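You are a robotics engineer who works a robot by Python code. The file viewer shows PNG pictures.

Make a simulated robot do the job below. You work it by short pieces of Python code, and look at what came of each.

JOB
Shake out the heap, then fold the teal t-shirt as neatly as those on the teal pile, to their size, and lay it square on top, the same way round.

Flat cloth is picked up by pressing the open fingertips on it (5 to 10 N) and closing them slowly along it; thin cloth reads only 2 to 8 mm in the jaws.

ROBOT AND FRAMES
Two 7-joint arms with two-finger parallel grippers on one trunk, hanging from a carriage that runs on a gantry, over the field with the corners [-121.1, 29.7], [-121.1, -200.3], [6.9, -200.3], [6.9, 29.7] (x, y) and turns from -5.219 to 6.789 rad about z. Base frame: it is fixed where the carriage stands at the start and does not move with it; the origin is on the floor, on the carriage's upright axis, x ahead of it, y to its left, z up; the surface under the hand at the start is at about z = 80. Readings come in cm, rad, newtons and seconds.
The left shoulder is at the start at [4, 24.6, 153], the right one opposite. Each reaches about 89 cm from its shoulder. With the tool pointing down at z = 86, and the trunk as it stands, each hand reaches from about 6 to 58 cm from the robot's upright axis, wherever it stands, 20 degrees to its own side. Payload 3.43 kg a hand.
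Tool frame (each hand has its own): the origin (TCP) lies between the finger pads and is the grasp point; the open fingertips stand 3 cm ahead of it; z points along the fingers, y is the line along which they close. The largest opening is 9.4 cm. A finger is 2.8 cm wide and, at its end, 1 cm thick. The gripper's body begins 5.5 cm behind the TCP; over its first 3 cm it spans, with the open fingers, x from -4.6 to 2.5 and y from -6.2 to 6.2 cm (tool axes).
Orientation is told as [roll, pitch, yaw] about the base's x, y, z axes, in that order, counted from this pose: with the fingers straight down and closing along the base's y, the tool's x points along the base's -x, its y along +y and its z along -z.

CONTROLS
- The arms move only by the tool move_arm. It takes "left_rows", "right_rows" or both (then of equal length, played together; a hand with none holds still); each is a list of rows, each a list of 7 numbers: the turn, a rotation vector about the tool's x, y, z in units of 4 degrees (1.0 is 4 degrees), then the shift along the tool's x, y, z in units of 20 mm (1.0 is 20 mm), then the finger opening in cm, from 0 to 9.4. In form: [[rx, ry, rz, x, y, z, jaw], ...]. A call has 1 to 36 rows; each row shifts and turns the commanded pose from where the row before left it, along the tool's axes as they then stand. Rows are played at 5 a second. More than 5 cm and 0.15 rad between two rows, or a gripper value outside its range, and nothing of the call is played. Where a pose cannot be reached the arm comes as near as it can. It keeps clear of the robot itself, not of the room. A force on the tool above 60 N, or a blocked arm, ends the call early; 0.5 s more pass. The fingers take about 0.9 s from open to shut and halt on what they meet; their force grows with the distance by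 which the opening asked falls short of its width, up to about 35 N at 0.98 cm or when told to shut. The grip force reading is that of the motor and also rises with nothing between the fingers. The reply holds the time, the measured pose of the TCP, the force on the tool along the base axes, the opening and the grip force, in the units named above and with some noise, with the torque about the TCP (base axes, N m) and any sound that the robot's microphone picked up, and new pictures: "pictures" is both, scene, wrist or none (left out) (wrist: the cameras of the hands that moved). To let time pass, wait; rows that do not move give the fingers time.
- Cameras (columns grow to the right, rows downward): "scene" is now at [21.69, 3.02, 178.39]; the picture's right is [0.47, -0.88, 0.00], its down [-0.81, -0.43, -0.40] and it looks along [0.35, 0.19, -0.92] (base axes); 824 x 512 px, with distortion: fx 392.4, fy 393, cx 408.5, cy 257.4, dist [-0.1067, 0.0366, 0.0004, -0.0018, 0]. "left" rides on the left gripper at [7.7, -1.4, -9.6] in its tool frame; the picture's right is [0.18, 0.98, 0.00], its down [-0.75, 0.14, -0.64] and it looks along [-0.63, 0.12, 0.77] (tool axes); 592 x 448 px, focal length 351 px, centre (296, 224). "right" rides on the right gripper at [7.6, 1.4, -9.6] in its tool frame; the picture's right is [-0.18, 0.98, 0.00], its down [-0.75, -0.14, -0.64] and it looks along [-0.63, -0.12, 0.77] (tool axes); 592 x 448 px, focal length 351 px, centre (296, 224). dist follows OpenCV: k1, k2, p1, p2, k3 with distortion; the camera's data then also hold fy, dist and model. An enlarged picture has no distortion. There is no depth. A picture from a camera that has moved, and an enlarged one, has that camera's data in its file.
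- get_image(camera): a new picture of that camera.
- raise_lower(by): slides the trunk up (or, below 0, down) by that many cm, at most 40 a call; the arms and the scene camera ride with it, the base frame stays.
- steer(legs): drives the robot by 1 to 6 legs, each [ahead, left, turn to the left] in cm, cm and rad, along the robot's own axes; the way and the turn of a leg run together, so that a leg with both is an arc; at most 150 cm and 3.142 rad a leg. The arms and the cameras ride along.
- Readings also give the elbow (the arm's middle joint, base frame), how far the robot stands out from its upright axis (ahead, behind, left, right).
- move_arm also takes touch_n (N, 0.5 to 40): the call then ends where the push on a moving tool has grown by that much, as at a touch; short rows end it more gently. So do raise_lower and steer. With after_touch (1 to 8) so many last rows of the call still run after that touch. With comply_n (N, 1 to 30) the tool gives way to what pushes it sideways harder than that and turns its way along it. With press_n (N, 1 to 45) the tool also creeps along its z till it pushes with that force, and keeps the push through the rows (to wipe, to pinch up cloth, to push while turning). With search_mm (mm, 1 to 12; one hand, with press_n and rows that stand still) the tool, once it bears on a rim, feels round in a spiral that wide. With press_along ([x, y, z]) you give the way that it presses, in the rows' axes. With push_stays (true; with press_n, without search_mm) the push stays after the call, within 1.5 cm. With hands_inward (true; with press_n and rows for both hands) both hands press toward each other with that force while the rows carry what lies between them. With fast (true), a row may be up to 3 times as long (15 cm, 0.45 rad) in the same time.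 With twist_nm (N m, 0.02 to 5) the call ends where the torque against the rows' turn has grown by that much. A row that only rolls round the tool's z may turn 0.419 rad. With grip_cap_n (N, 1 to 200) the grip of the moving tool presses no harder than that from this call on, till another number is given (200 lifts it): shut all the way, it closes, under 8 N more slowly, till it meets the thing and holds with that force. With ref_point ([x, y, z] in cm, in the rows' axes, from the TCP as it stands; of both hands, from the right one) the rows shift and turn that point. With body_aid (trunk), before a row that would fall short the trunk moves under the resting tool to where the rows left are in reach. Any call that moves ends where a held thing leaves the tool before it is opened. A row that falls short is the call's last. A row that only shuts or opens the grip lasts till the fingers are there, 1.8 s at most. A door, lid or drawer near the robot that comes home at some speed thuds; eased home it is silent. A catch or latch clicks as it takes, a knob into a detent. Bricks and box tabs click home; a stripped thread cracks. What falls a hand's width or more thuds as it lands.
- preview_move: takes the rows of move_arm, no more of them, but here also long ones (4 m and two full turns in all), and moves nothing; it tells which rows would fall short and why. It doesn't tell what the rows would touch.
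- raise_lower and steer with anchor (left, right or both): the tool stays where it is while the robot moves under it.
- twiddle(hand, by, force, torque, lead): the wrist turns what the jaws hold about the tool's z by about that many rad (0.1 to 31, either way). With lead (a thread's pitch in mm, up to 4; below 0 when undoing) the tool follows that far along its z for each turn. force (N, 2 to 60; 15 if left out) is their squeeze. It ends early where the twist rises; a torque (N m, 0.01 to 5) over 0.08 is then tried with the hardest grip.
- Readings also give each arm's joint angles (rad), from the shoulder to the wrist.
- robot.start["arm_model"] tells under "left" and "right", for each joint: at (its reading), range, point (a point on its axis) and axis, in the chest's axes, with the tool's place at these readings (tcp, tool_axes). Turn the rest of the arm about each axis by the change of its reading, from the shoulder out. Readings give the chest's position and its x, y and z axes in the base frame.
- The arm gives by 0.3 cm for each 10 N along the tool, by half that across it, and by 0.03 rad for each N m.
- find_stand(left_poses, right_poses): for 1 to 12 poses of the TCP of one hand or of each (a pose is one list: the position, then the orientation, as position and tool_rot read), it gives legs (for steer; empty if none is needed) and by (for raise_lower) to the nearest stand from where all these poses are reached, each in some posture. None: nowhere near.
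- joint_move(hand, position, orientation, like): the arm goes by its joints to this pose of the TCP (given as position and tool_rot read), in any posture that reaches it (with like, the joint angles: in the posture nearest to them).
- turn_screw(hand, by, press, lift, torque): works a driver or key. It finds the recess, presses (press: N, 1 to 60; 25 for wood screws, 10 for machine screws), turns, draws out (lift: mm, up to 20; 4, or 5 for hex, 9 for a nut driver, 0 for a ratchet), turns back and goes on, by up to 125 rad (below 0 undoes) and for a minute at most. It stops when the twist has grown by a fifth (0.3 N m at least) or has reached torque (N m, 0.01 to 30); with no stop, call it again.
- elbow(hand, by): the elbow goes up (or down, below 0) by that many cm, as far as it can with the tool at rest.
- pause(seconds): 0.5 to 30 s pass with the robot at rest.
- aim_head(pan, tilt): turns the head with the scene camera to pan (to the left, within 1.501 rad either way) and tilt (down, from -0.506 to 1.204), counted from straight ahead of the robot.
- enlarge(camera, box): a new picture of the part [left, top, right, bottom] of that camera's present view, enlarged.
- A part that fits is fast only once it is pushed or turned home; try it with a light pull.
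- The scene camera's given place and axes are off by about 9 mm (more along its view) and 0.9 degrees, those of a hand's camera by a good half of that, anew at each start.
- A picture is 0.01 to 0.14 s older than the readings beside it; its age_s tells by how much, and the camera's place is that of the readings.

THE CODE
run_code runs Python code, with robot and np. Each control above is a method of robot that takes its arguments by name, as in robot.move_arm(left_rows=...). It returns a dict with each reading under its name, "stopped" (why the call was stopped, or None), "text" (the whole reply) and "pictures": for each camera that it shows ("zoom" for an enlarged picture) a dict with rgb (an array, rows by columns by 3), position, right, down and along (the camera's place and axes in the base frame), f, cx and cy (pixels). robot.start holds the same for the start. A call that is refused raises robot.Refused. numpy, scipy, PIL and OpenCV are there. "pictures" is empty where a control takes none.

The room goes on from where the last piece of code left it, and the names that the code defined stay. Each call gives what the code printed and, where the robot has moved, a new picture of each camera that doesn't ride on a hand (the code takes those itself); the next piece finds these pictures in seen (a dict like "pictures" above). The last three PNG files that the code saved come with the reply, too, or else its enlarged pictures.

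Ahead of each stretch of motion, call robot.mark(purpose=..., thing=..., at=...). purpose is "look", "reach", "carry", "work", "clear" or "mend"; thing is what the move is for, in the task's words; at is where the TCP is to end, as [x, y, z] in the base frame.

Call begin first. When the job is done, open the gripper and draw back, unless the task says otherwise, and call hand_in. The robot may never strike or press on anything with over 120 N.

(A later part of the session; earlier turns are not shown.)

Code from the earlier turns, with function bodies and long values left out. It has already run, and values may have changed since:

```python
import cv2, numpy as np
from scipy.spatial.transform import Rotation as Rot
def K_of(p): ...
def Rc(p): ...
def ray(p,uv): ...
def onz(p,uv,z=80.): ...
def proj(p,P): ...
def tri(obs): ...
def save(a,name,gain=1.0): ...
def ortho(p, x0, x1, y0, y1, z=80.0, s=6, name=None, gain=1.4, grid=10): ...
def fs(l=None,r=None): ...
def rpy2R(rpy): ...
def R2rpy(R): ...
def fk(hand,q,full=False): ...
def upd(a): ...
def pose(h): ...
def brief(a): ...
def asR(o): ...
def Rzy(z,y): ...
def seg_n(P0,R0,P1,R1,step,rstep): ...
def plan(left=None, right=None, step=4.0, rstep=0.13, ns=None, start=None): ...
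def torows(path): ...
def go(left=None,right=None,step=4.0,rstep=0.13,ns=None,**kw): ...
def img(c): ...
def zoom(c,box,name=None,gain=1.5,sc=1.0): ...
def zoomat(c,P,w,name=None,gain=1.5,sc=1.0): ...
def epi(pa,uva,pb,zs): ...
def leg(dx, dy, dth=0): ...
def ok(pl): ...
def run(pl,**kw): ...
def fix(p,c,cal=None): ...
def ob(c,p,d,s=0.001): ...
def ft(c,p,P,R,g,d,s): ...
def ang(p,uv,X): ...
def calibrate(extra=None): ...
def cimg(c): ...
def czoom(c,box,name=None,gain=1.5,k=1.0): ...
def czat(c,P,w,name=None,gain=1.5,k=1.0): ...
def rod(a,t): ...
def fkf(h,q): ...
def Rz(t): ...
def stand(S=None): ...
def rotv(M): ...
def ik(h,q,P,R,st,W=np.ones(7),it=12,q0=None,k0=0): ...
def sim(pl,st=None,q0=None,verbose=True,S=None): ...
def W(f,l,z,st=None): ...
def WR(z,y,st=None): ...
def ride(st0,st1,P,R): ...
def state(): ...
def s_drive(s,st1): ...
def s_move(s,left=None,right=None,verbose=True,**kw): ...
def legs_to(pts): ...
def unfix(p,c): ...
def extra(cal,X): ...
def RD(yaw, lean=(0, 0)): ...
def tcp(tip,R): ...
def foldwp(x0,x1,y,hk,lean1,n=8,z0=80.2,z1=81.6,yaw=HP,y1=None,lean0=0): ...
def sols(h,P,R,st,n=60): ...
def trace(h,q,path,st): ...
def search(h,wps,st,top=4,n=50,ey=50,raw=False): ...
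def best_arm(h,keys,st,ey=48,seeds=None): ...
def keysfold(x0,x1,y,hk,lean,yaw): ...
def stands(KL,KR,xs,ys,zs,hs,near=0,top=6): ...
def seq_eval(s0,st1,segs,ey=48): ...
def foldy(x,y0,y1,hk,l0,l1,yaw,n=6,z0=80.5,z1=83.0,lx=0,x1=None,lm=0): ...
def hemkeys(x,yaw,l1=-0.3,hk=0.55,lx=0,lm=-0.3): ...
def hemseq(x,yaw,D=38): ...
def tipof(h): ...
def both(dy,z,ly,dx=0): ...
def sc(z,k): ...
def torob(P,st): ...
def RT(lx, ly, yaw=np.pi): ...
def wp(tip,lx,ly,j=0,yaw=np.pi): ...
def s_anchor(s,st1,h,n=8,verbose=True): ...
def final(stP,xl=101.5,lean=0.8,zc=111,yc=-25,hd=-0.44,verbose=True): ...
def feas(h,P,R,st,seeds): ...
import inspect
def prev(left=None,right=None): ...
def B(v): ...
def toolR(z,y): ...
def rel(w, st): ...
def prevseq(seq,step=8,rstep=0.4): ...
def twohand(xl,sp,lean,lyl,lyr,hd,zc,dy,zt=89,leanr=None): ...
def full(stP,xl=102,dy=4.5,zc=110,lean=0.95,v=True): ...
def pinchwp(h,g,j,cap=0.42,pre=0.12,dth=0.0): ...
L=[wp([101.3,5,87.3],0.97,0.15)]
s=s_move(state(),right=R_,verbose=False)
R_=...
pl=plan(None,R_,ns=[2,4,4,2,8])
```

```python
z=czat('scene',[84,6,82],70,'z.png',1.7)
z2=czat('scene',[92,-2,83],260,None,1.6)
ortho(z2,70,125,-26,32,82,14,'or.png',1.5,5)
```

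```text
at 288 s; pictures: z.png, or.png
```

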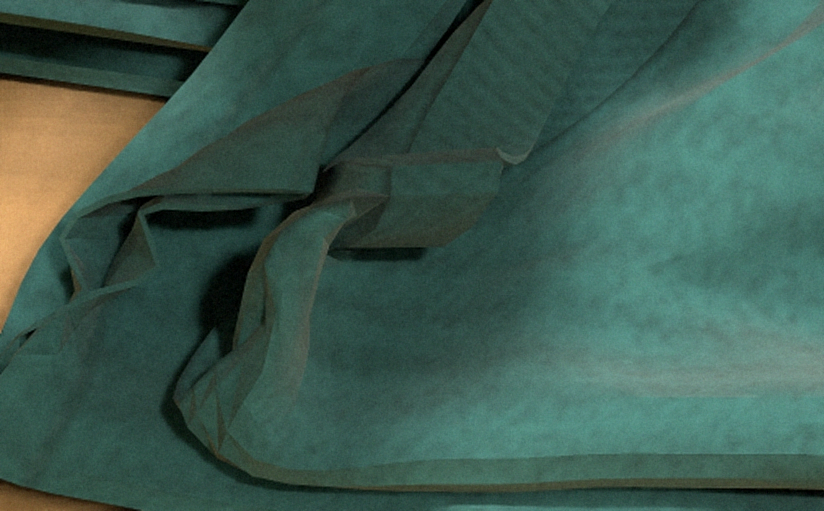

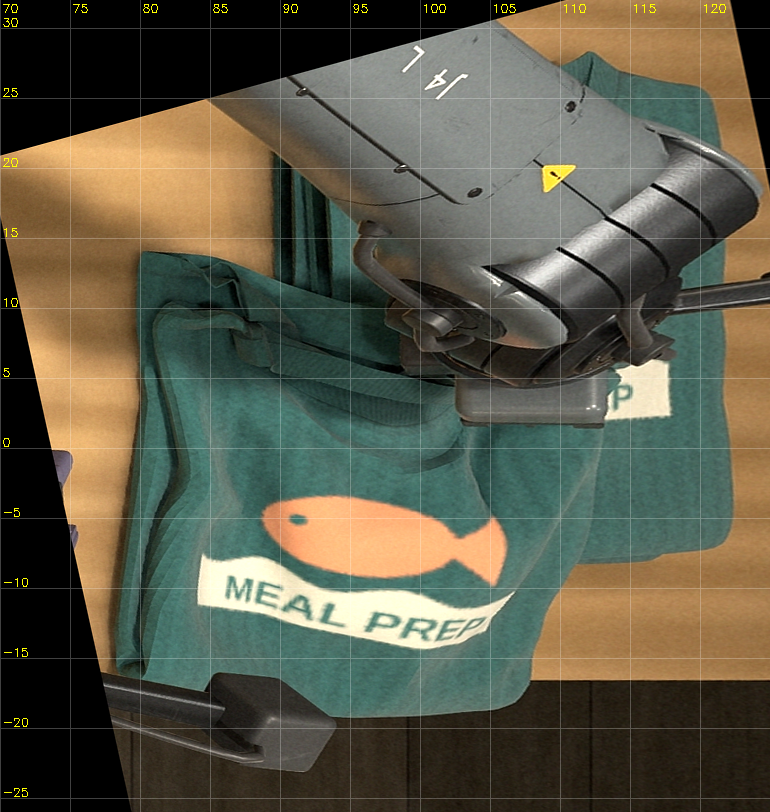

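```python
s2=s_anchor(state(),(6.6,9,111.65,-1.22),'left'); print(s2['p']['right'][0]); s3=s_move(s2,left=[wp([115.5,20,87],0.9,0.1)])
robot.mark(purpose='carry',thing='folded teal t-shirt',at=[float(v) for v in pose('left')[0]])
a=robot.steer(legs=legs_to([(6.5,9,-1.22)]),anchor='left'); brief(a); print(a['left_joint angles'])
a=robot.aim_head(pan=1.25,tilt=0.85); upd(a)
z2=czat('scene',[98,2,83],260,'z.png',1.5)
ortho(z2,70,125,-26,32,83,14,'or.png',1.5,5)
```

```text
anchor err 0.00 [ 1.95  1.94 -2.01  1.54 -0.55 -0.62 -1.18] margin [1.02 0.63 0.44 0.78 0.92 1.39 1.82] elbow [ 58.85  32.79 106.89] minz 106.9
[ 34.03 -37.79  97.97]
 left n=6 err 0.00/0.00 q [ 1.86  1.56 -2.37  0.52 -0.39  0.18 -1.08] margin [1.01 0.64 0.19 0.48 0.92 1.47 1.67] 
     elbow [ 63.96  22.37 110.26] maxy 32.5 minz 99.7 minx 59.1
t 295.9 stopped: None
  left [98.88, 5.47, 88.97] [0.152, 0.974, 3.138] F [-0.9, -1.7, -2.5] gap 0.87 gf 35.0 elb [58.8, 32.6, 107.4]
  right [33.9, -38.03, 97.93] [-0.349, 0.841, 2.29] F [0.2, -1.7, -0.3] gap 3.16 gf 0.0 elb [-13.2, -36.9, 116.9]
  base [6.81, 9.0, -1.223] chest [6.51, 8.83, 111.59]
   ['stops so far: 2']
[1.902, 1.936, -1.977, 1.539, -0.545, -0.604, -1.169]
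at 297 s; pictures: scene, z.png, or.png
```

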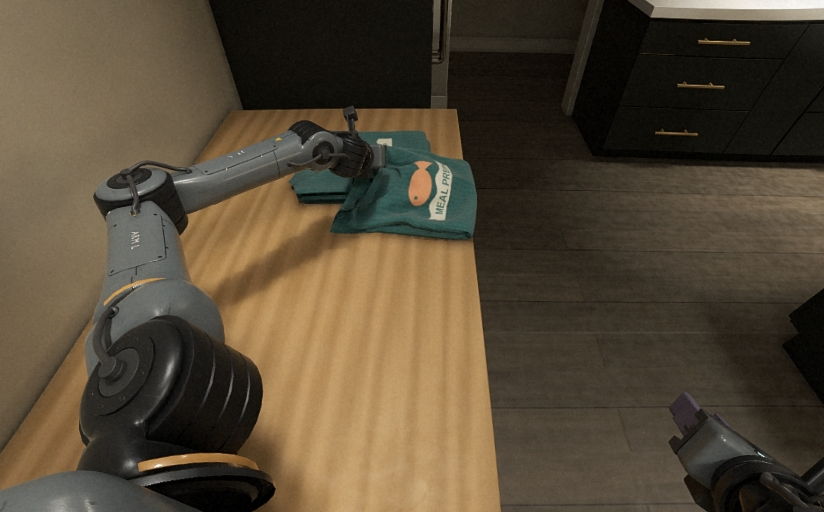

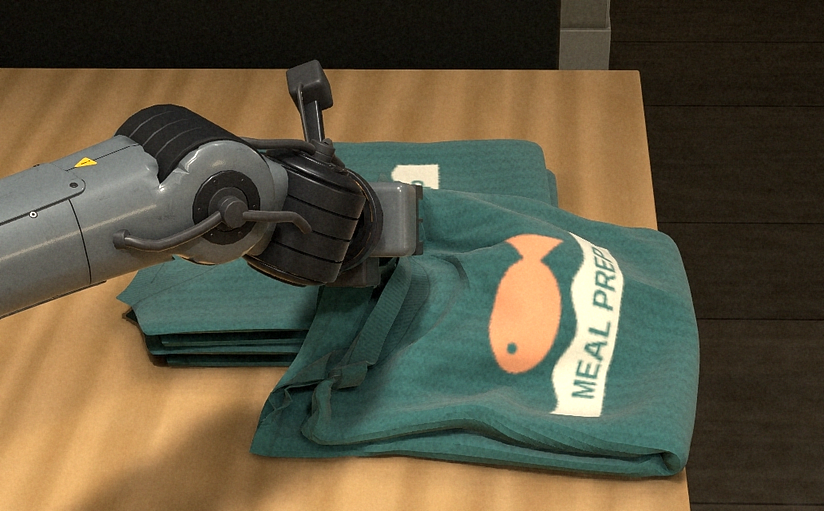

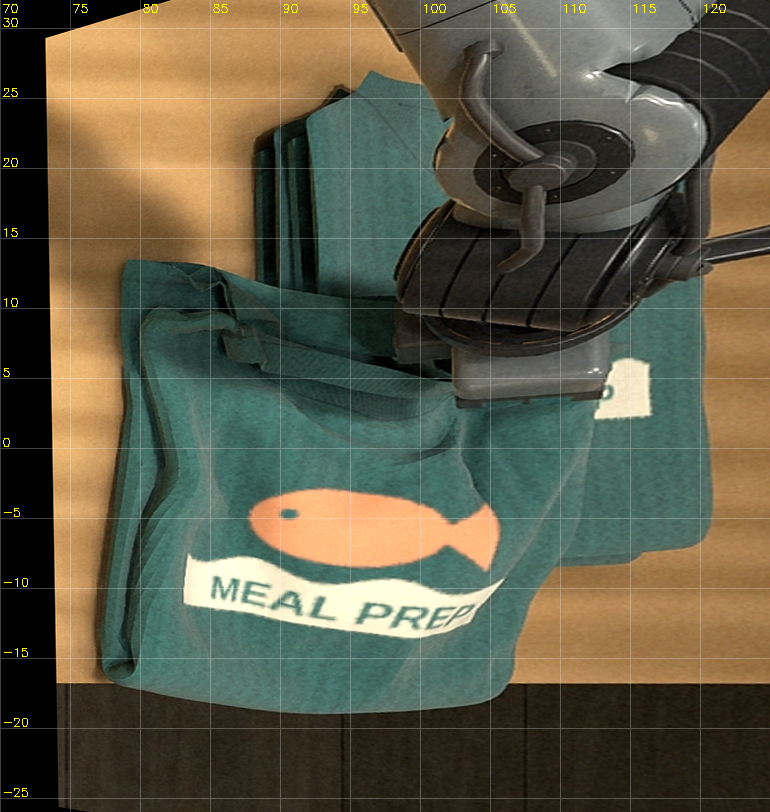

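```python
L=[wp([109,11.3,87.6],0.95,0.13)]
pl=plan(L,None,ns=[8]); sim(pl)
if ok(pl):
    robot.mark(purpose='carry',thing='folded teal t-shirt',at=[112.6,20,88.8])
    a=run(pl)
    z2=czat('scene',[100,5,83],230,'z.png',1.5)
    ortho(z2,75,130,-24,34,84,14,'or.png',1.5,5)
    pl_=cimg('left'); save(pl_['rgb'],'hands.png',1.3)
```

```text
left n=8 err 0.00/0.00 q [ 1.91  1.84 -1.99  1.15 -0.52 -0.35 -1.28] margin [1.06 0.63 0.58 1.01 0.94 1.43 1.72] 
     elbow [ 60.66  29.9  108.38] maxy 32.6 minz 99.5 minx 58.9
preview 8 rows: every row is in reach
t 299.3 stopped: None
  left [106.65, 11.61, 89.28] [0.127, 0.951, 3.138] F [-0.2, -1.4, -2.4] gap 0.87 gf 34.6 elb [60.7, 29.9, 108.4]
  right [33.92, -38.02, 97.94] [-0.349, 0.841, 2.29] F [-0.3, -0.2, -1.8] gap 3.16 gf 0.0 elb [-13.1, -36.9, 116.8]
  base [6.82, 9.0, -1.223] chest [6.53, 8.83, 111.53]
   ["left joints allow a turn about the tool's z of: [1.92, -5.061]", 'stops so far: 2']
  q [1.895, 1.833, -1.981, 1.154, -0.522, -0.346, -1.272] [1.742, 0.375, -1.649, 1.861, -0.78, -0.389, -0.712]
at 300 s; pictures: scene, z.png, or.png, hands.png
```

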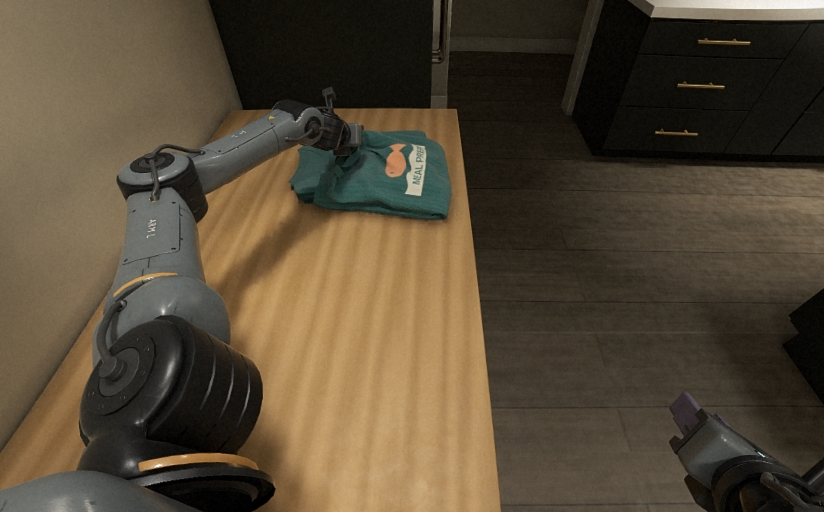

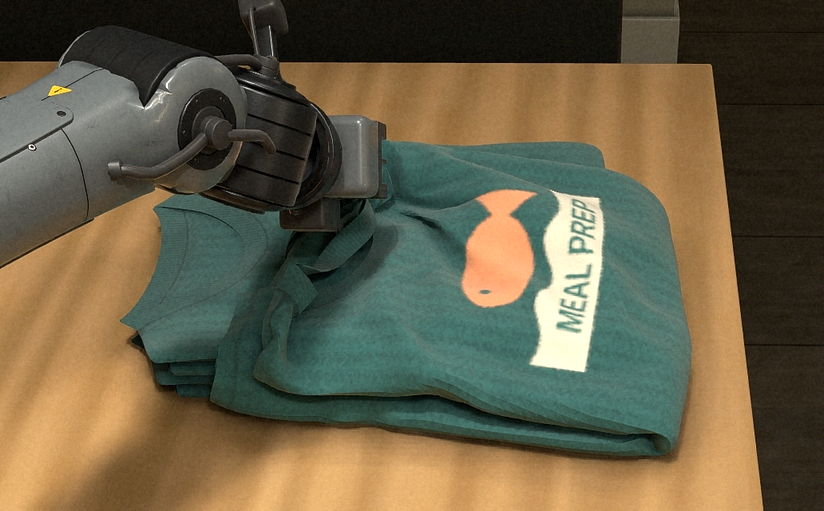

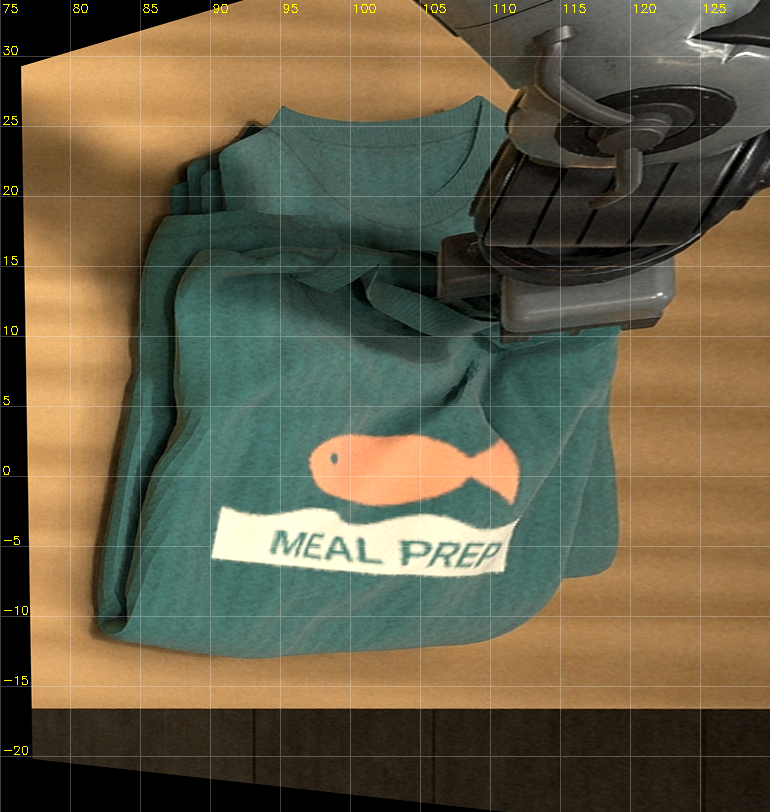

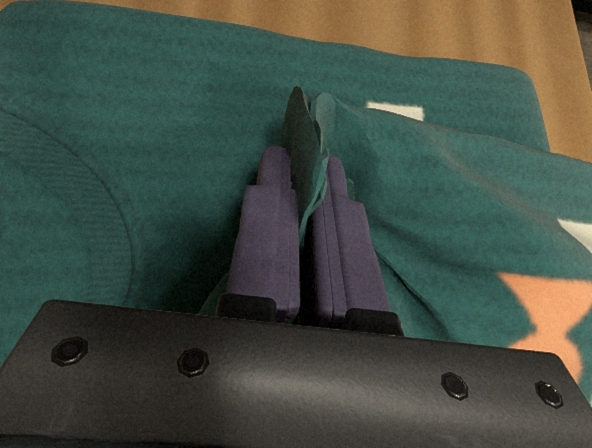

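```python
L=[wp([115.4,15.8,87.5],0.95,0.1)]
pl=plan(L,None,ns=[7]); sim(pl)
if ok(pl):
    a=run(pl)
    z2=czat('scene',[103,7,83],200,'z.png',1.5)
    ortho(z2,80,130,-20,34,84,15,'or.png',1.5,5)
    pl_=cimg('left'); save(pl_['rgb'],'hands.png',1.3)
```

```text
left n=7 err 0.00/0.00 q [ 1.84  1.59 -2.22  0.66 -0.41  0.01 -1.15] margin [1.07 0.75 0.35 0.62 0.95 1.69 1.72] 
     elbow [ 63.7   22.88 110.21] maxy 29.3 minz 100.2 minx 61.0
preview 7 rows: every row is in reach
t 302.0 stopped: None
  left [113.07, 16.07, 89.16] [0.1, 0.946, 3.14] F [0.3, -1.3, -0.5] gap 0.87 gf 34.8 elb [63.8, 22.7, 110.3]
  right [33.93, -38.05, 97.95] [-0.349, 0.841, 2.292] F [-0.1, 0.9, -2.0] gap 3.16 gf 0.0 elb [-13.1, -36.9, 116.8]
  base [6.82, 9.0, -1.223] chest [6.53, 8.8, 111.53]
   ["left joints allow a turn about the tool's z of: [1.745, -4.189]", 'stops so far: 2']
  q [1.789, 1.583, -2.173, 0.649, -0.407, 0.017, -1.14] [1.742, 0.375, -1.649, 1.861, -0.78, -0.389, -0.712]
at 303 s; pictures: scene, z.png, or.png, hands.png
```

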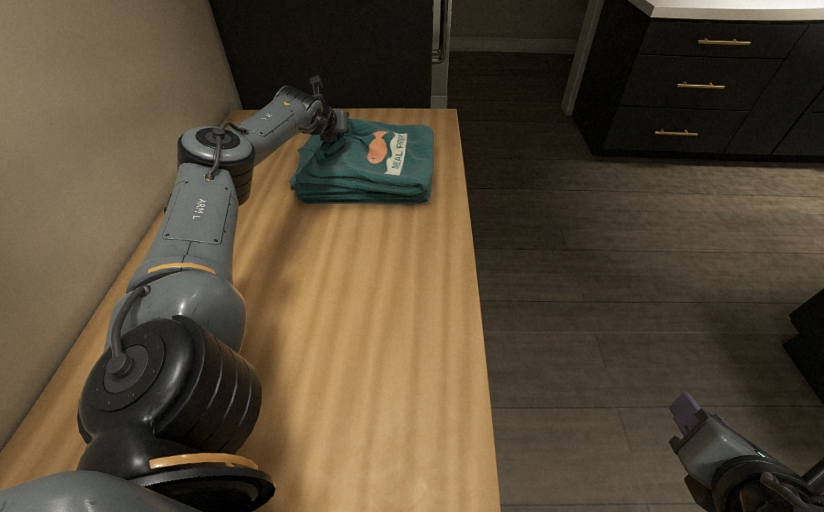

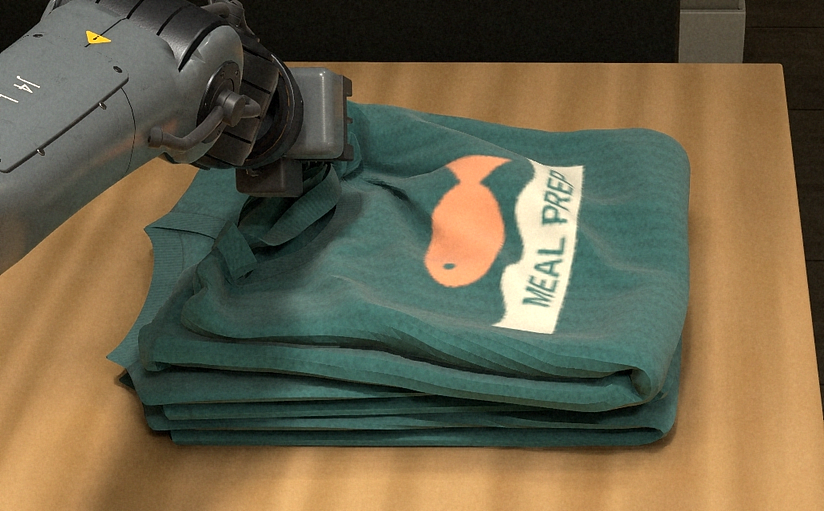

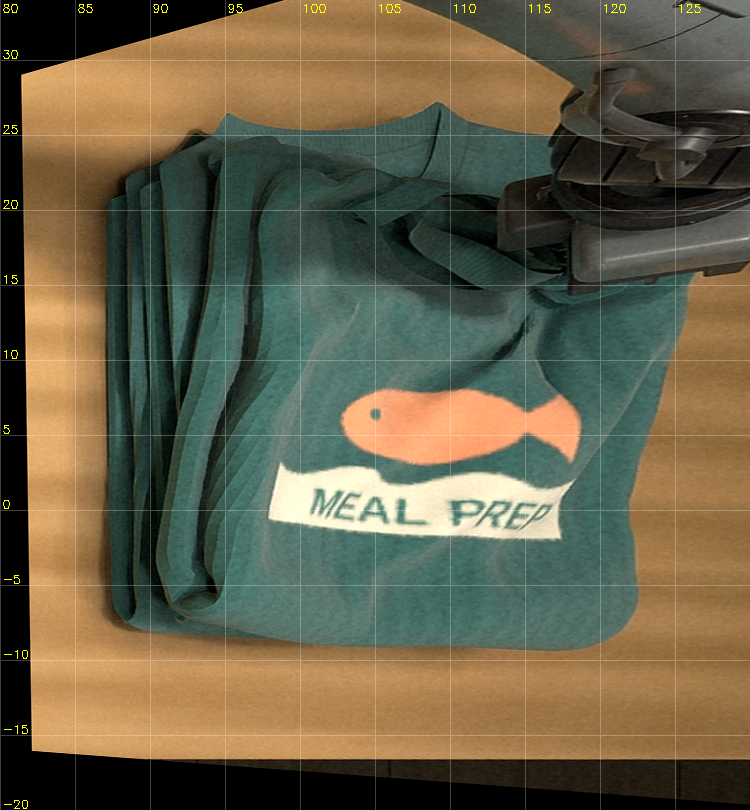

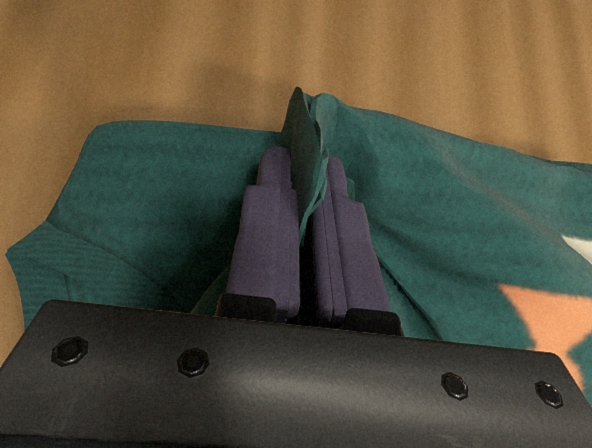

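```python
L=[wp([114.8,18.3,86.9],0.95,0.12)]
pl=plan(L,None,ns=[4]); sim(pl)
if ok(pl):
    a=run(pl)
    z2=czat('scene',[103,7,83],200,'z.png',1.5)
    ortho(z2,80,130,-20,34,84,15,'or.png',1.5,5)
    pl_=cimg('left'); zl=zoom('left',[190,70,430,250],None,1.8); save(np.hstack([pl_['rgb'],zl['rgb']]),'hands.png',1.7)
```

```text
left n=4 err 0.00/0.00 q [ 1.8   1.66 -2.15  0.68 -0.38  0.04 -1.19] margin [1.17 0.91 0.4  0.63 1.06 1.97 1.81] 
     elbow [ 63.03  24.88 109.8 ] maxy 24.9 minz 99.5 minx 63.0
preview 4 rows: every row is in reach
t 304.0 stopped: None
  left [112.5, 18.53, 88.67] [0.126, 0.953, -3.133] F [1.7, -3.7, 0.5] gap 0.87 gf 35.2 elb [63.0, 24.9, 109.9]
  right [33.96, -38.06, 97.96] [-0.349, 0.841, 2.29] F [1.1, 1.4, -0.8] gap 3.16 gf 0.0 elb [-13.2, -36.9, 116.8]
  base [6.82, 9.0, -1.223] chest [6.57, 8.79, 111.54]
   ["left joints allow a turn about the tool's z of: [1.92, -5.061]", 'stops so far: 2']
  q [1.785, 1.655, -2.14, 0.689, -0.384, 0.028, -1.185] [1.74, 0.375, -1.649, 1.861, -0.78, -0.389, -0.712]
at 304 s; pictures: scene, z.png, or.png, hands.png
```

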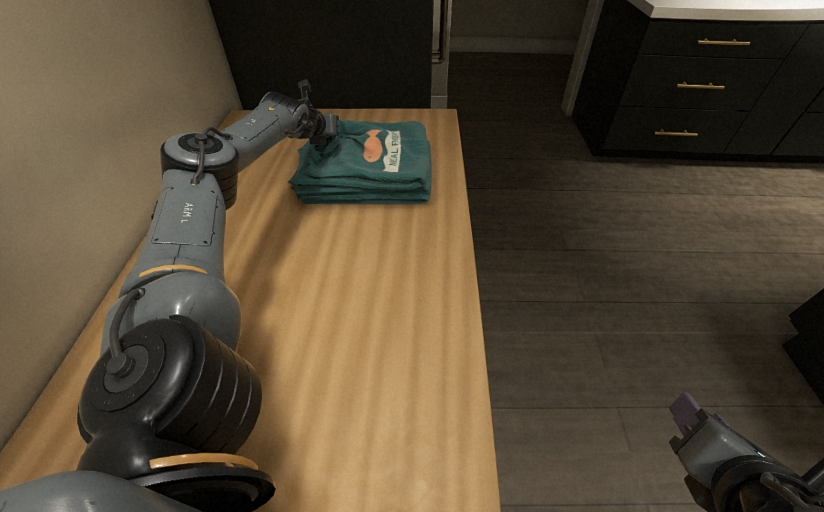

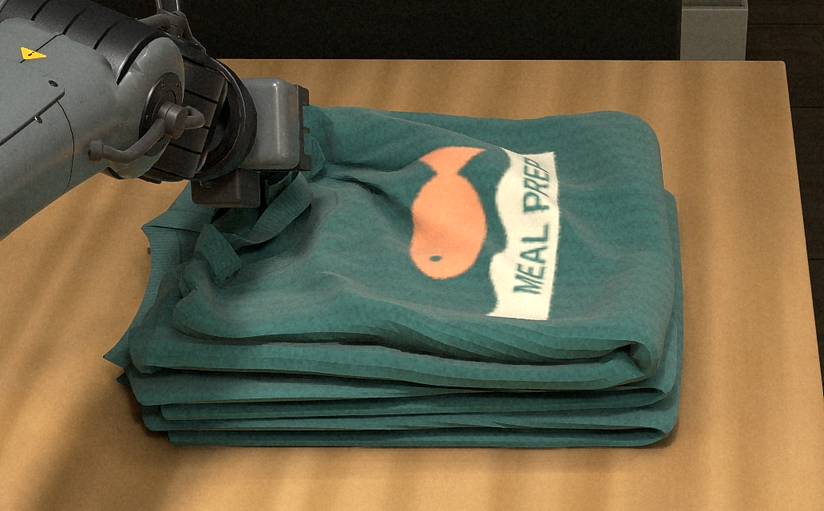

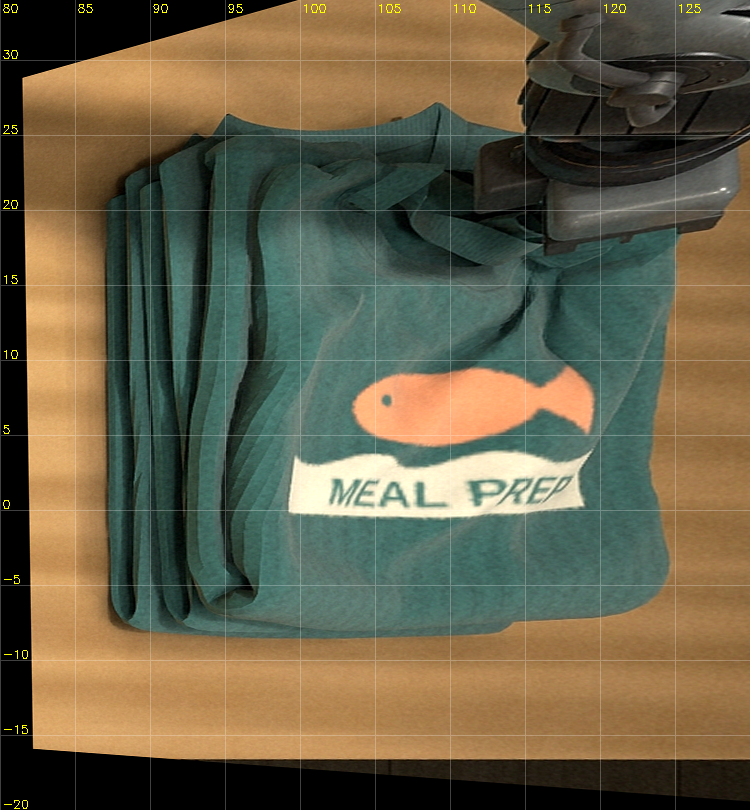

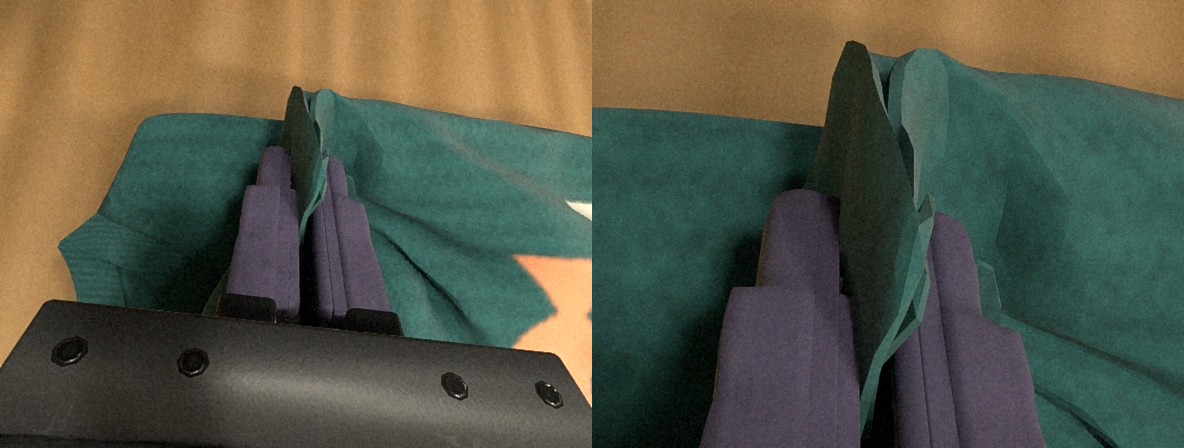

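```python
def Rroll(lx,al): return Rot.from_rotvec([-al,0,0]).as_matrix()@RT(lx,0.12)
def wr(tip,lx,al,j): R=Rroll(lx,al); return (tcp(tip,R),R,j)
def lowest(w):
    P,R,j=w; C=np.array([[x,y,z] for x in(-4.6,2.5) for y in(-6.2,6.2) for z in(-5.5,-8.5)]); Wd=P+C@R.T; return Wd[Wd[:,2].argmin()].round(1)
L=[wr([114.7,18.7,87.2],0.92,0.4,0),wr([114.7,20.0,87.3],0.92,0.3,3.6),wr([114.3,23.5,88.4],0.92,0.15,4.6),wr([113,27,91],0.92,0.05,4.6),wp([98,25,97],0.8,0.1,3)]
print([lowest(w) for w in L])
pl=plan(L,None,ns=[4,5,4,3,6]); sim(pl)
if ok(pl):
    robot.mark(purpose='clear',thing='far shoulder of the folded teal t-shirt',at=[float(v) for v in L[-1][0]])
    a=run(pl)
    z2=czat('scene',[103,7,83],200,'z.png',1.5)
    pl_=cimg('left'); save(pl_['rgb'],'hands.png',1.5)
    ortho(pl_,86,126,5,35,85,22,'or.png',1.6,5)
```

```text
[array([105.9,  25.7,  85.3]), array([105.9,  27.1,  86.1]), array([105.5,  30.7,  88.3]), array([104.2,  34.2,  91.6]), array([89.2, 32. , 99.1])]
 left n=22 err 0.00/0.00 q [ 1.54  2.23 -1.37  1.51 -0.98 -0.25 -1.21] margin [1.06 0.33 0.13 0.55 0.49 1.64 1.59] 
     elbow [ 51.67  40.47 112.72] maxy 40.5 minz 98.3 minx 51.7
preview 22 rows: every row is in reach
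t 309.2 stopped: None
  left [95.99, 25.48, 99.0] [0.094, 0.794, 3.131] F [2.2, 1.6, -1.1] gap 2.94 gf 0.1 elb [51.1, 40.1, 118.5]
  right [33.92, -38.01, 97.93] [-0.349, 0.841, 2.29] F [0.8, -0.7, -1.1] gap 3.16 gf 0.1 elb [-13.1, -36.9, 116.8]
  base [6.82, 9.0, -1.223] chest [6.53, 8.84, 111.58]
   ["left joints allow a turn about the tool's z of: [3.491, -4.538]", 'stops so far: 2']
  q [1.241, 2.265, -1.365, 1.534, -0.792, -0.11, -1.065] [1.74, 0.375, -1.649, 1.861, -0.78, -0.391, -0.712]
at 309 s; pictures: scene, z.png, hands.png, or.png
```

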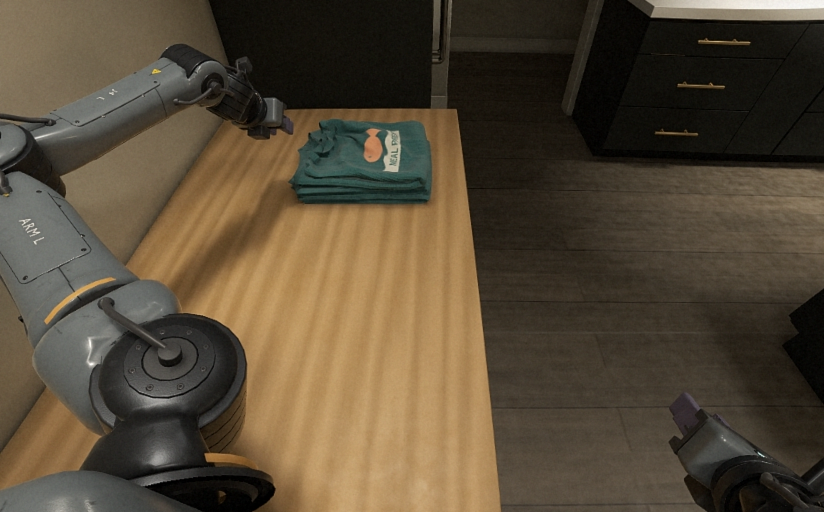

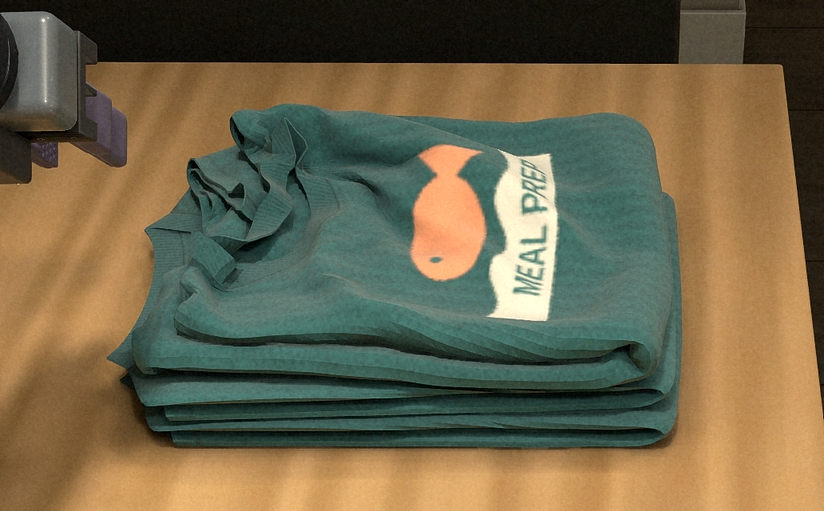

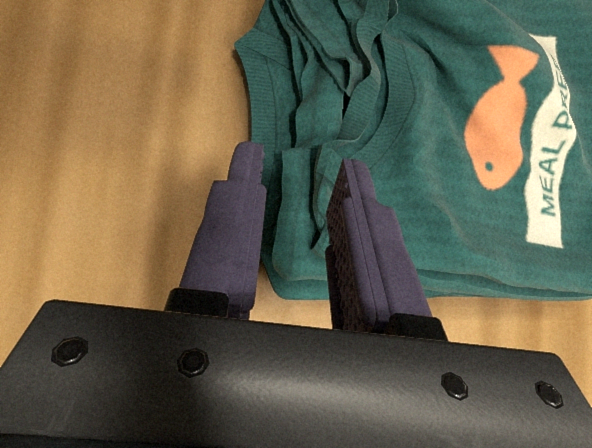

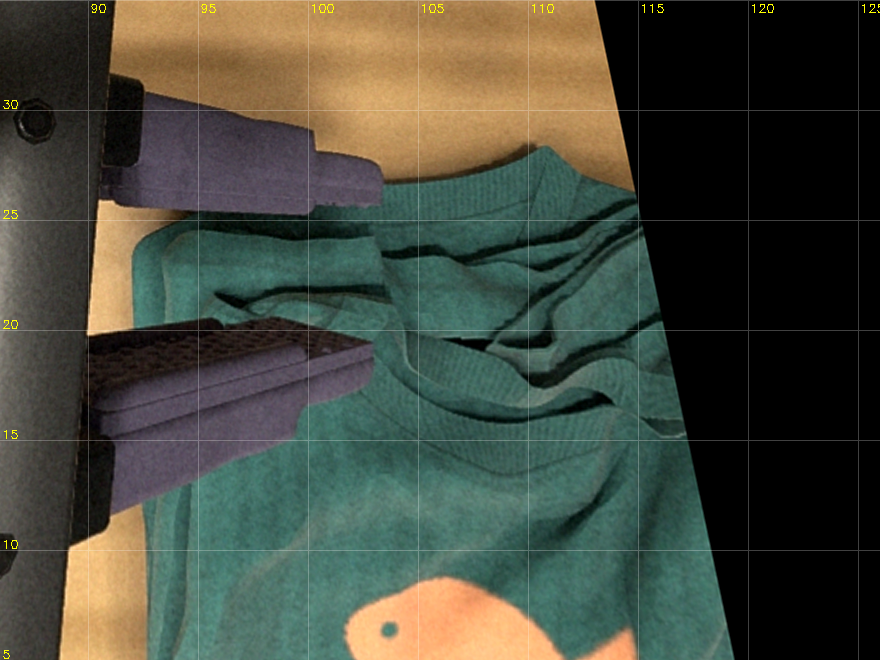

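```python
zs=czat('scene',[106,20,86],80,'zs.png',1.8)
zl1=czoom('left',[250,0,430,135],'zl1.png',1.9)
zl2=czoom('left',[250,120,430,255],'zl2.png',1.9)
```

```text
at 309 s; pictures: zs.png, zl1.png, zl2.png
```

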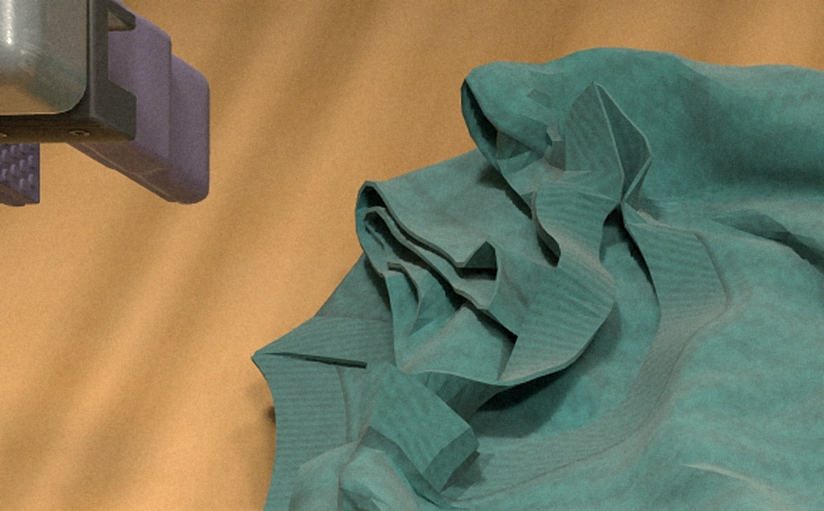

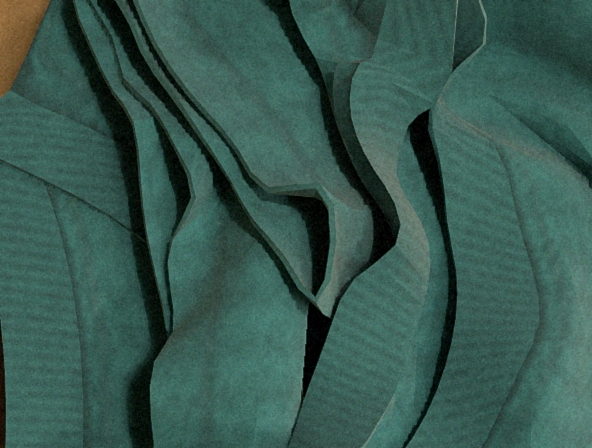

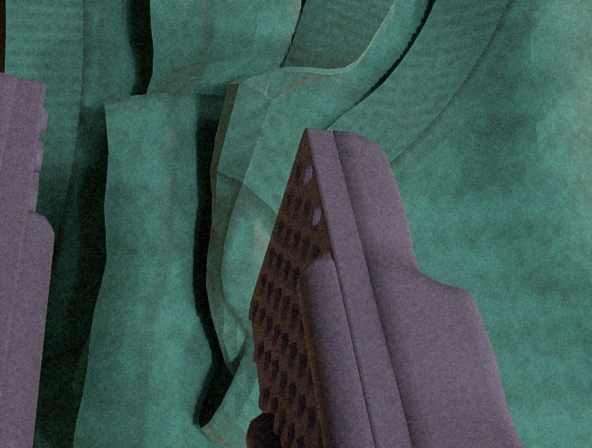

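```python
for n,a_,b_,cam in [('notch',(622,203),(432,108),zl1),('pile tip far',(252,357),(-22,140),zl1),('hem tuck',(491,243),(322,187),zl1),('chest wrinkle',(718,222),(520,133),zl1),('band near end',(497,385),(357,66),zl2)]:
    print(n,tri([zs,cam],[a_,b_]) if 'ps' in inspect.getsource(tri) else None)
for z in (87,88,89): print(z,'far tip',onz(zs,(597,82),z),'far corner',onz(zs,(467,75),z),'near tip',onz(zs,(475,445),z),'near arch',onz(zs,(420,400),z))
```

```text
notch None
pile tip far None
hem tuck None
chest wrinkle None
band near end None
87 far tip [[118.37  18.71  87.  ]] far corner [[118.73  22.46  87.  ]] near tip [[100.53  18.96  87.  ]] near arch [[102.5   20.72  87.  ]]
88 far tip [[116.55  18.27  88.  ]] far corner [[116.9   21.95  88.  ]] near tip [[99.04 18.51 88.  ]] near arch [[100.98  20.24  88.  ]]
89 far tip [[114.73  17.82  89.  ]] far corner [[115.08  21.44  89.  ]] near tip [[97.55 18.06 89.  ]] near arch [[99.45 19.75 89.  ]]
at 309 s; pictures: none, as the robot has not moved
```

```python
for n,a_,b_,cam in [('notch',(622,203),(432,108),zl1),('hem tuck',(491,243),(322,187),zl1),('chest wrinkle',(718,222),(520,133),zl1),('band near end',(497,385),(357,66),zl2),('far ear side',(650,157),(484,30),zl1),('hem edge',(400,372),(170,335),zl1)]:
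    print(n,tri([(zs,a_),(cam,b_)]))
zl3=czoom('left',[180,0,330,112],'zl3.png',1.7)
zs2=czat('scene',[98,21,86],55,'zs2.png',1.8)
print(zs['position'],zl1['position'])
```

```text
notch (array([112.78,  17.2 ,  86.54]), [0.02, 0.02])
hem tuck (array([109.88,  20.12,  87.12]), [0.11, 0.11])
chest wrinkle (array([112.96,  14.65,  85.93]), [0.08, 0.08])
band near end (array([103.85,  18.94,  86.69]), [0.14, 0.14])
far ear side (array([114.2 ,  16.45,  87.28]), [0.2, 0.2])
hem edge (array([107.3 ,  22.73,  84.62]), [0.13, 0.13])
[ 19.6   -5.48 141.34] [ 94.74  27.9  110.48]
at 309 s; pictures: zl3.png, zs2.png
```

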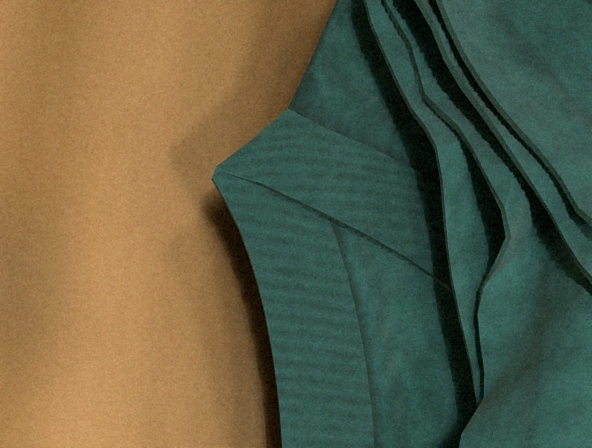

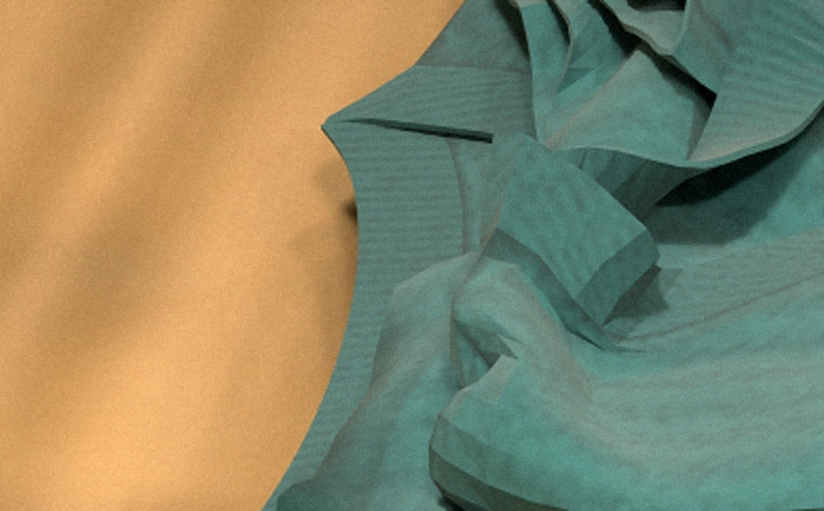

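```python
L=[wp([111.3,17.4,91.6],0.88,0.0,3.0)]
pl=plan(L,None,step=3.0); sim(pl)
if ok(pl):
    robot.mark(purpose='mend',thing='far collar tip of the folded teal t-shirt',at=[float(v) for v in L[-1][0]])
    a=run(pl)
    pl_=cimg('left'); zl=czoom('left',[190,60,430,240],None,1.8); save(np.hstack([pl_['rgb'],zl['rgb']]),'hands.png',1.7)
```

```text
left n=6 err 0.00/0.00 q [ 1.15  1.76 -1.35  0.95 -0.66 -0.21 -1.15] margin [1.74 0.37 1.19 0.92 0.7  1.79 1.85] 
     elbow [ 61.94  27.55 113.56] maxy 38.5 minz 105.5 minx 53.2
preview 6 rows: every row is in reach
t 310.8 stopped: None
  left [109.05, 17.45, 93.45] [0.0, 0.88, -3.14] F [0.8, 1.1, -1.5] gap 2.94 gf 0.0 elb [62.0, 27.5, 113.6]
  right [33.93, -38.02, 97.94] [-0.349, 0.841, 2.292] F [2.0, -0.9, -0.3] gap 3.16 gf 0.1 elb [-13.1, -36.9, 116.9]
  base [6.82, 9.0, -1.223] chest [6.53, 8.82, 111.62]
   ["left joints allow a turn about the tool's z of: [3.665, -5.061]", 'stops so far: 2']
  q [1.141, 1.756, -1.342, 0.953, -0.663, -0.215, -1.147] [1.74, 0.375, -1.651, 1.861, -0.778, -0.391, -0.714]
at 311 s; pictures: scene, hands.png
```

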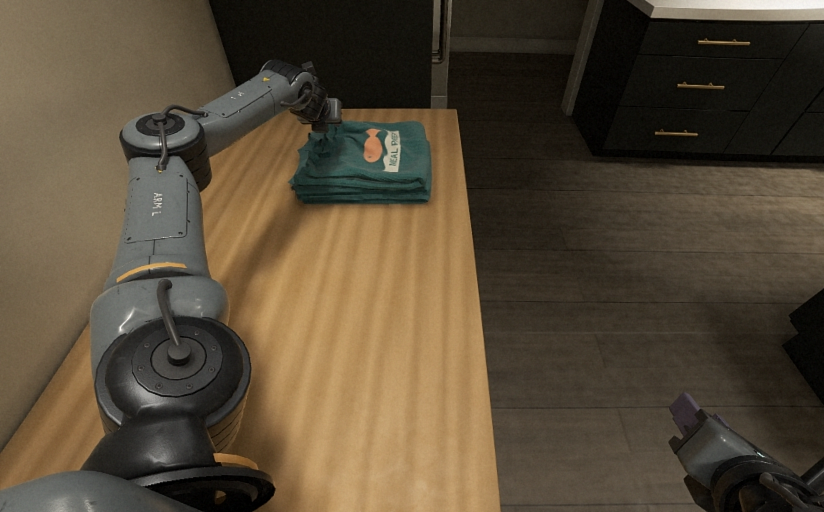

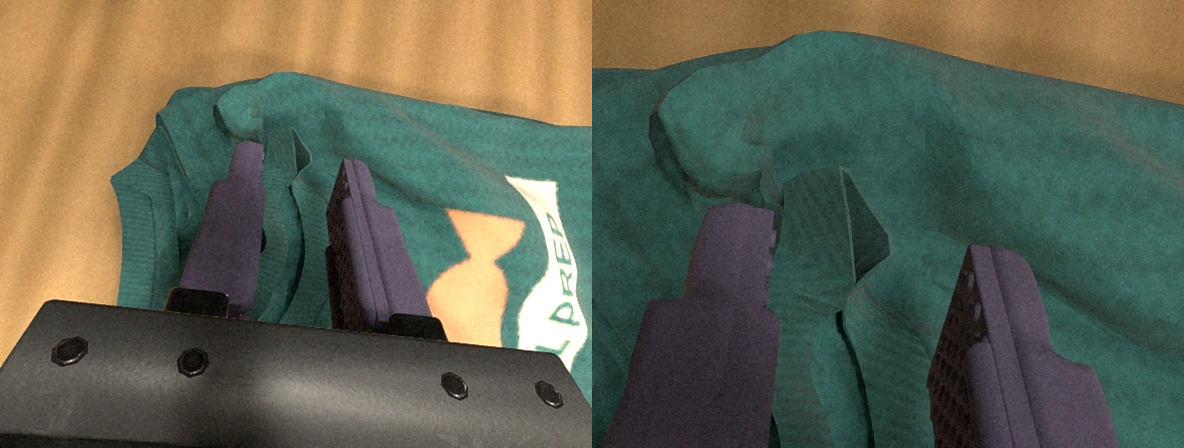

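```python
for n,a_,b_ in [('tip',(597,82),(842-592,167)),('side',(650,157),(889-592,247)),('notch',(622,203),(853-592,285)),('seam base',(567,147),(782-592,187)),('shoulder corner',(465,80),(655-592,112)),('shoulder roll',(530,195),(765-592,196))]:
    print(n,tri([(zs,a_),(zl,b_)]))
ortho(zl,106,124,10,28,87,40,'or.png',1.9,1)
```

```text
tip (array([114.78,  17.85,  88.97]), [0.02, 0.02])
side (array([113.97,  16.5 ,  87.22]), [0.02, 0.02])
notch (array([113.25,  17.2 ,  86.3 ]), [0.13, 0.13])
seam base (array([115.09,  19.02,  86.88]), [0.03, 0.03])
shoulder corner (array([115.37,  21.65,  88.69]), [0.05, 0.05])
shoulder roll (array([115.25,  19.84,  85.47]), [0.52, 0.52])
at 311 s; pictures: or.png
```

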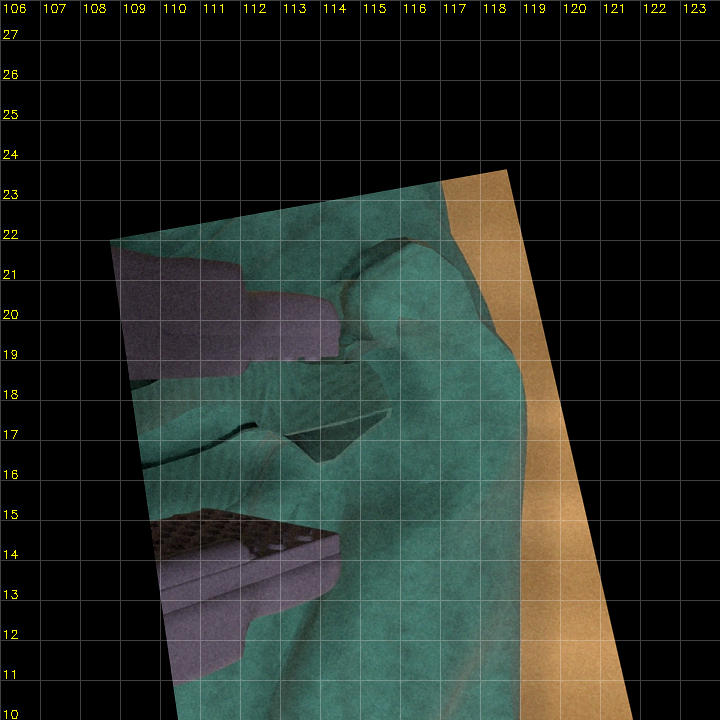

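```python
def RA(lx,al): return Rot.from_rotvec([-al,0,0]).as_matrix()@RT(lx,0)
def wa(tip,lx,al,j): R=RA(lx,al); return (tcp(tip,R),R,j)
z_before=czat('scene',[103,7,83],200,None,1.5)
L=[wa([115.0,17.6,88.3],0.9,0,2.9),wa([115.0,17.7,88.3],0.9,0,0)]
pl=plan(L,None,ns=[3,1]); sim(pl)
L2=[wa([114.5,20.5,89],0.9,0.25,0),wa([113,24.3,87.2],0.88,0.6,0)]; print([lowest(w) for w in L2])
if ok(pl):
    robot.mark(purpose='mend',thing='far collar tip of the folded teal t-shirt',at=[float(v) for v in L[-1][0]])
    a=run(pl)
    pl_=cimg('left'); save(pl_['rgb'],'h0.png',1.7)
    if a['left_finger_gap']>0.03 or a['left_grip_force']>3:
        pl=plan(L2,None,ns=[4,5]); sim(pl)
        if ok(pl):
            robot.mark(purpose='mend',thing='far collar tip of the folded teal t-shirt',at=[float(v) for v in L2[-1][0]])
            a=run(pl)
            z2=czat('scene',[103,7,83],200,'z.png',1.5)
            pl_=cimg('left'); save(pl_['rgb'],'hands.png',1.7)
```

```text
left n=4 err 0.00/0.00 q [ 1.11  1.57 -1.39  0.61 -0.55 -0.07 -1.21] margin [1.84 0.86 1.17 0.58 0.85 1.83 1.79] 
     elbow [ 63.91  22.17 110.75] maxy 26.1 minz 101.9 minx 62.6
[array([105.1,  26.9,  89. ]), array([103.6,  30.4,  85.2])]
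preview 4 rows: every row is in reach
t 316.9 stopped: None
  left [112.77, 17.74, 90.15] [0.0, 0.902, -3.14] F [1.4, 1.2, -2.6] gap 0.31 gf 17.3 elb [63.9, 22.2, 110.7]
  right [33.94, -38.02, 97.94] [-0.349, 0.841, 2.29] F [-0.7, -0.1, -0.7] gap 3.16 gf 0.0 elb [-13.1, -36.9, 116.9]
  base [6.82, 9.0, -1.223] chest [6.54, 8.83, 111.62]
   ["left joints allow a turn about the tool's z of: [1.745, -4.189]", 'stops so far: 2']
  q [1.093, 1.569, -1.372, 0.611, -0.552, -0.075, -1.216] [1.74, 0.375, -1.651, 1.861, -0.778, -0.391, -0.714]
 left n=9 err 0.00/0.00 q [ 1.43  1.7  -2.36  0.54  0.25  0.46 -0.19] margin [1.54 0.85 0.2  0.51 0.95 1.55 1.87] 
     elbow [ 62.12  27.19 109.7 ] maxy 32.7 minz 98.7 minx 62.1
preview 9 rows: every row is in reach
t 319.4 stopped: None
  left [110.72, 25.29, 88.73] [0.819, 0.686, -2.543] F [0.9, -1.4, -0.9] gap 0.31 gf 16.4 elb [62.1, 27.3, 109.91]
  right [33.94, -38.02, 97.94] [-0.349, 0.841, 2.29] F [0.0, -2.0, 0.7] gap 3.16 gf 0.2 elb [-13.1, -36.9, 116.9]
  base [6.82, 9.0, -1.223] chest [6.54, 8.83, 111.62]
   ["left joints allow a turn about the tool's z of: [3.142, -4.363]", 'stops so far: 2']
  q [1.4, 1.698, -2.323, 0.552, 0.234, 0.459, -0.201] [1.74, 0.375, -1.651, 1.861, -0.778, -0.391, -0.714]
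at 319 s; pictures: scene, h0.png, z.png, hands.png
```

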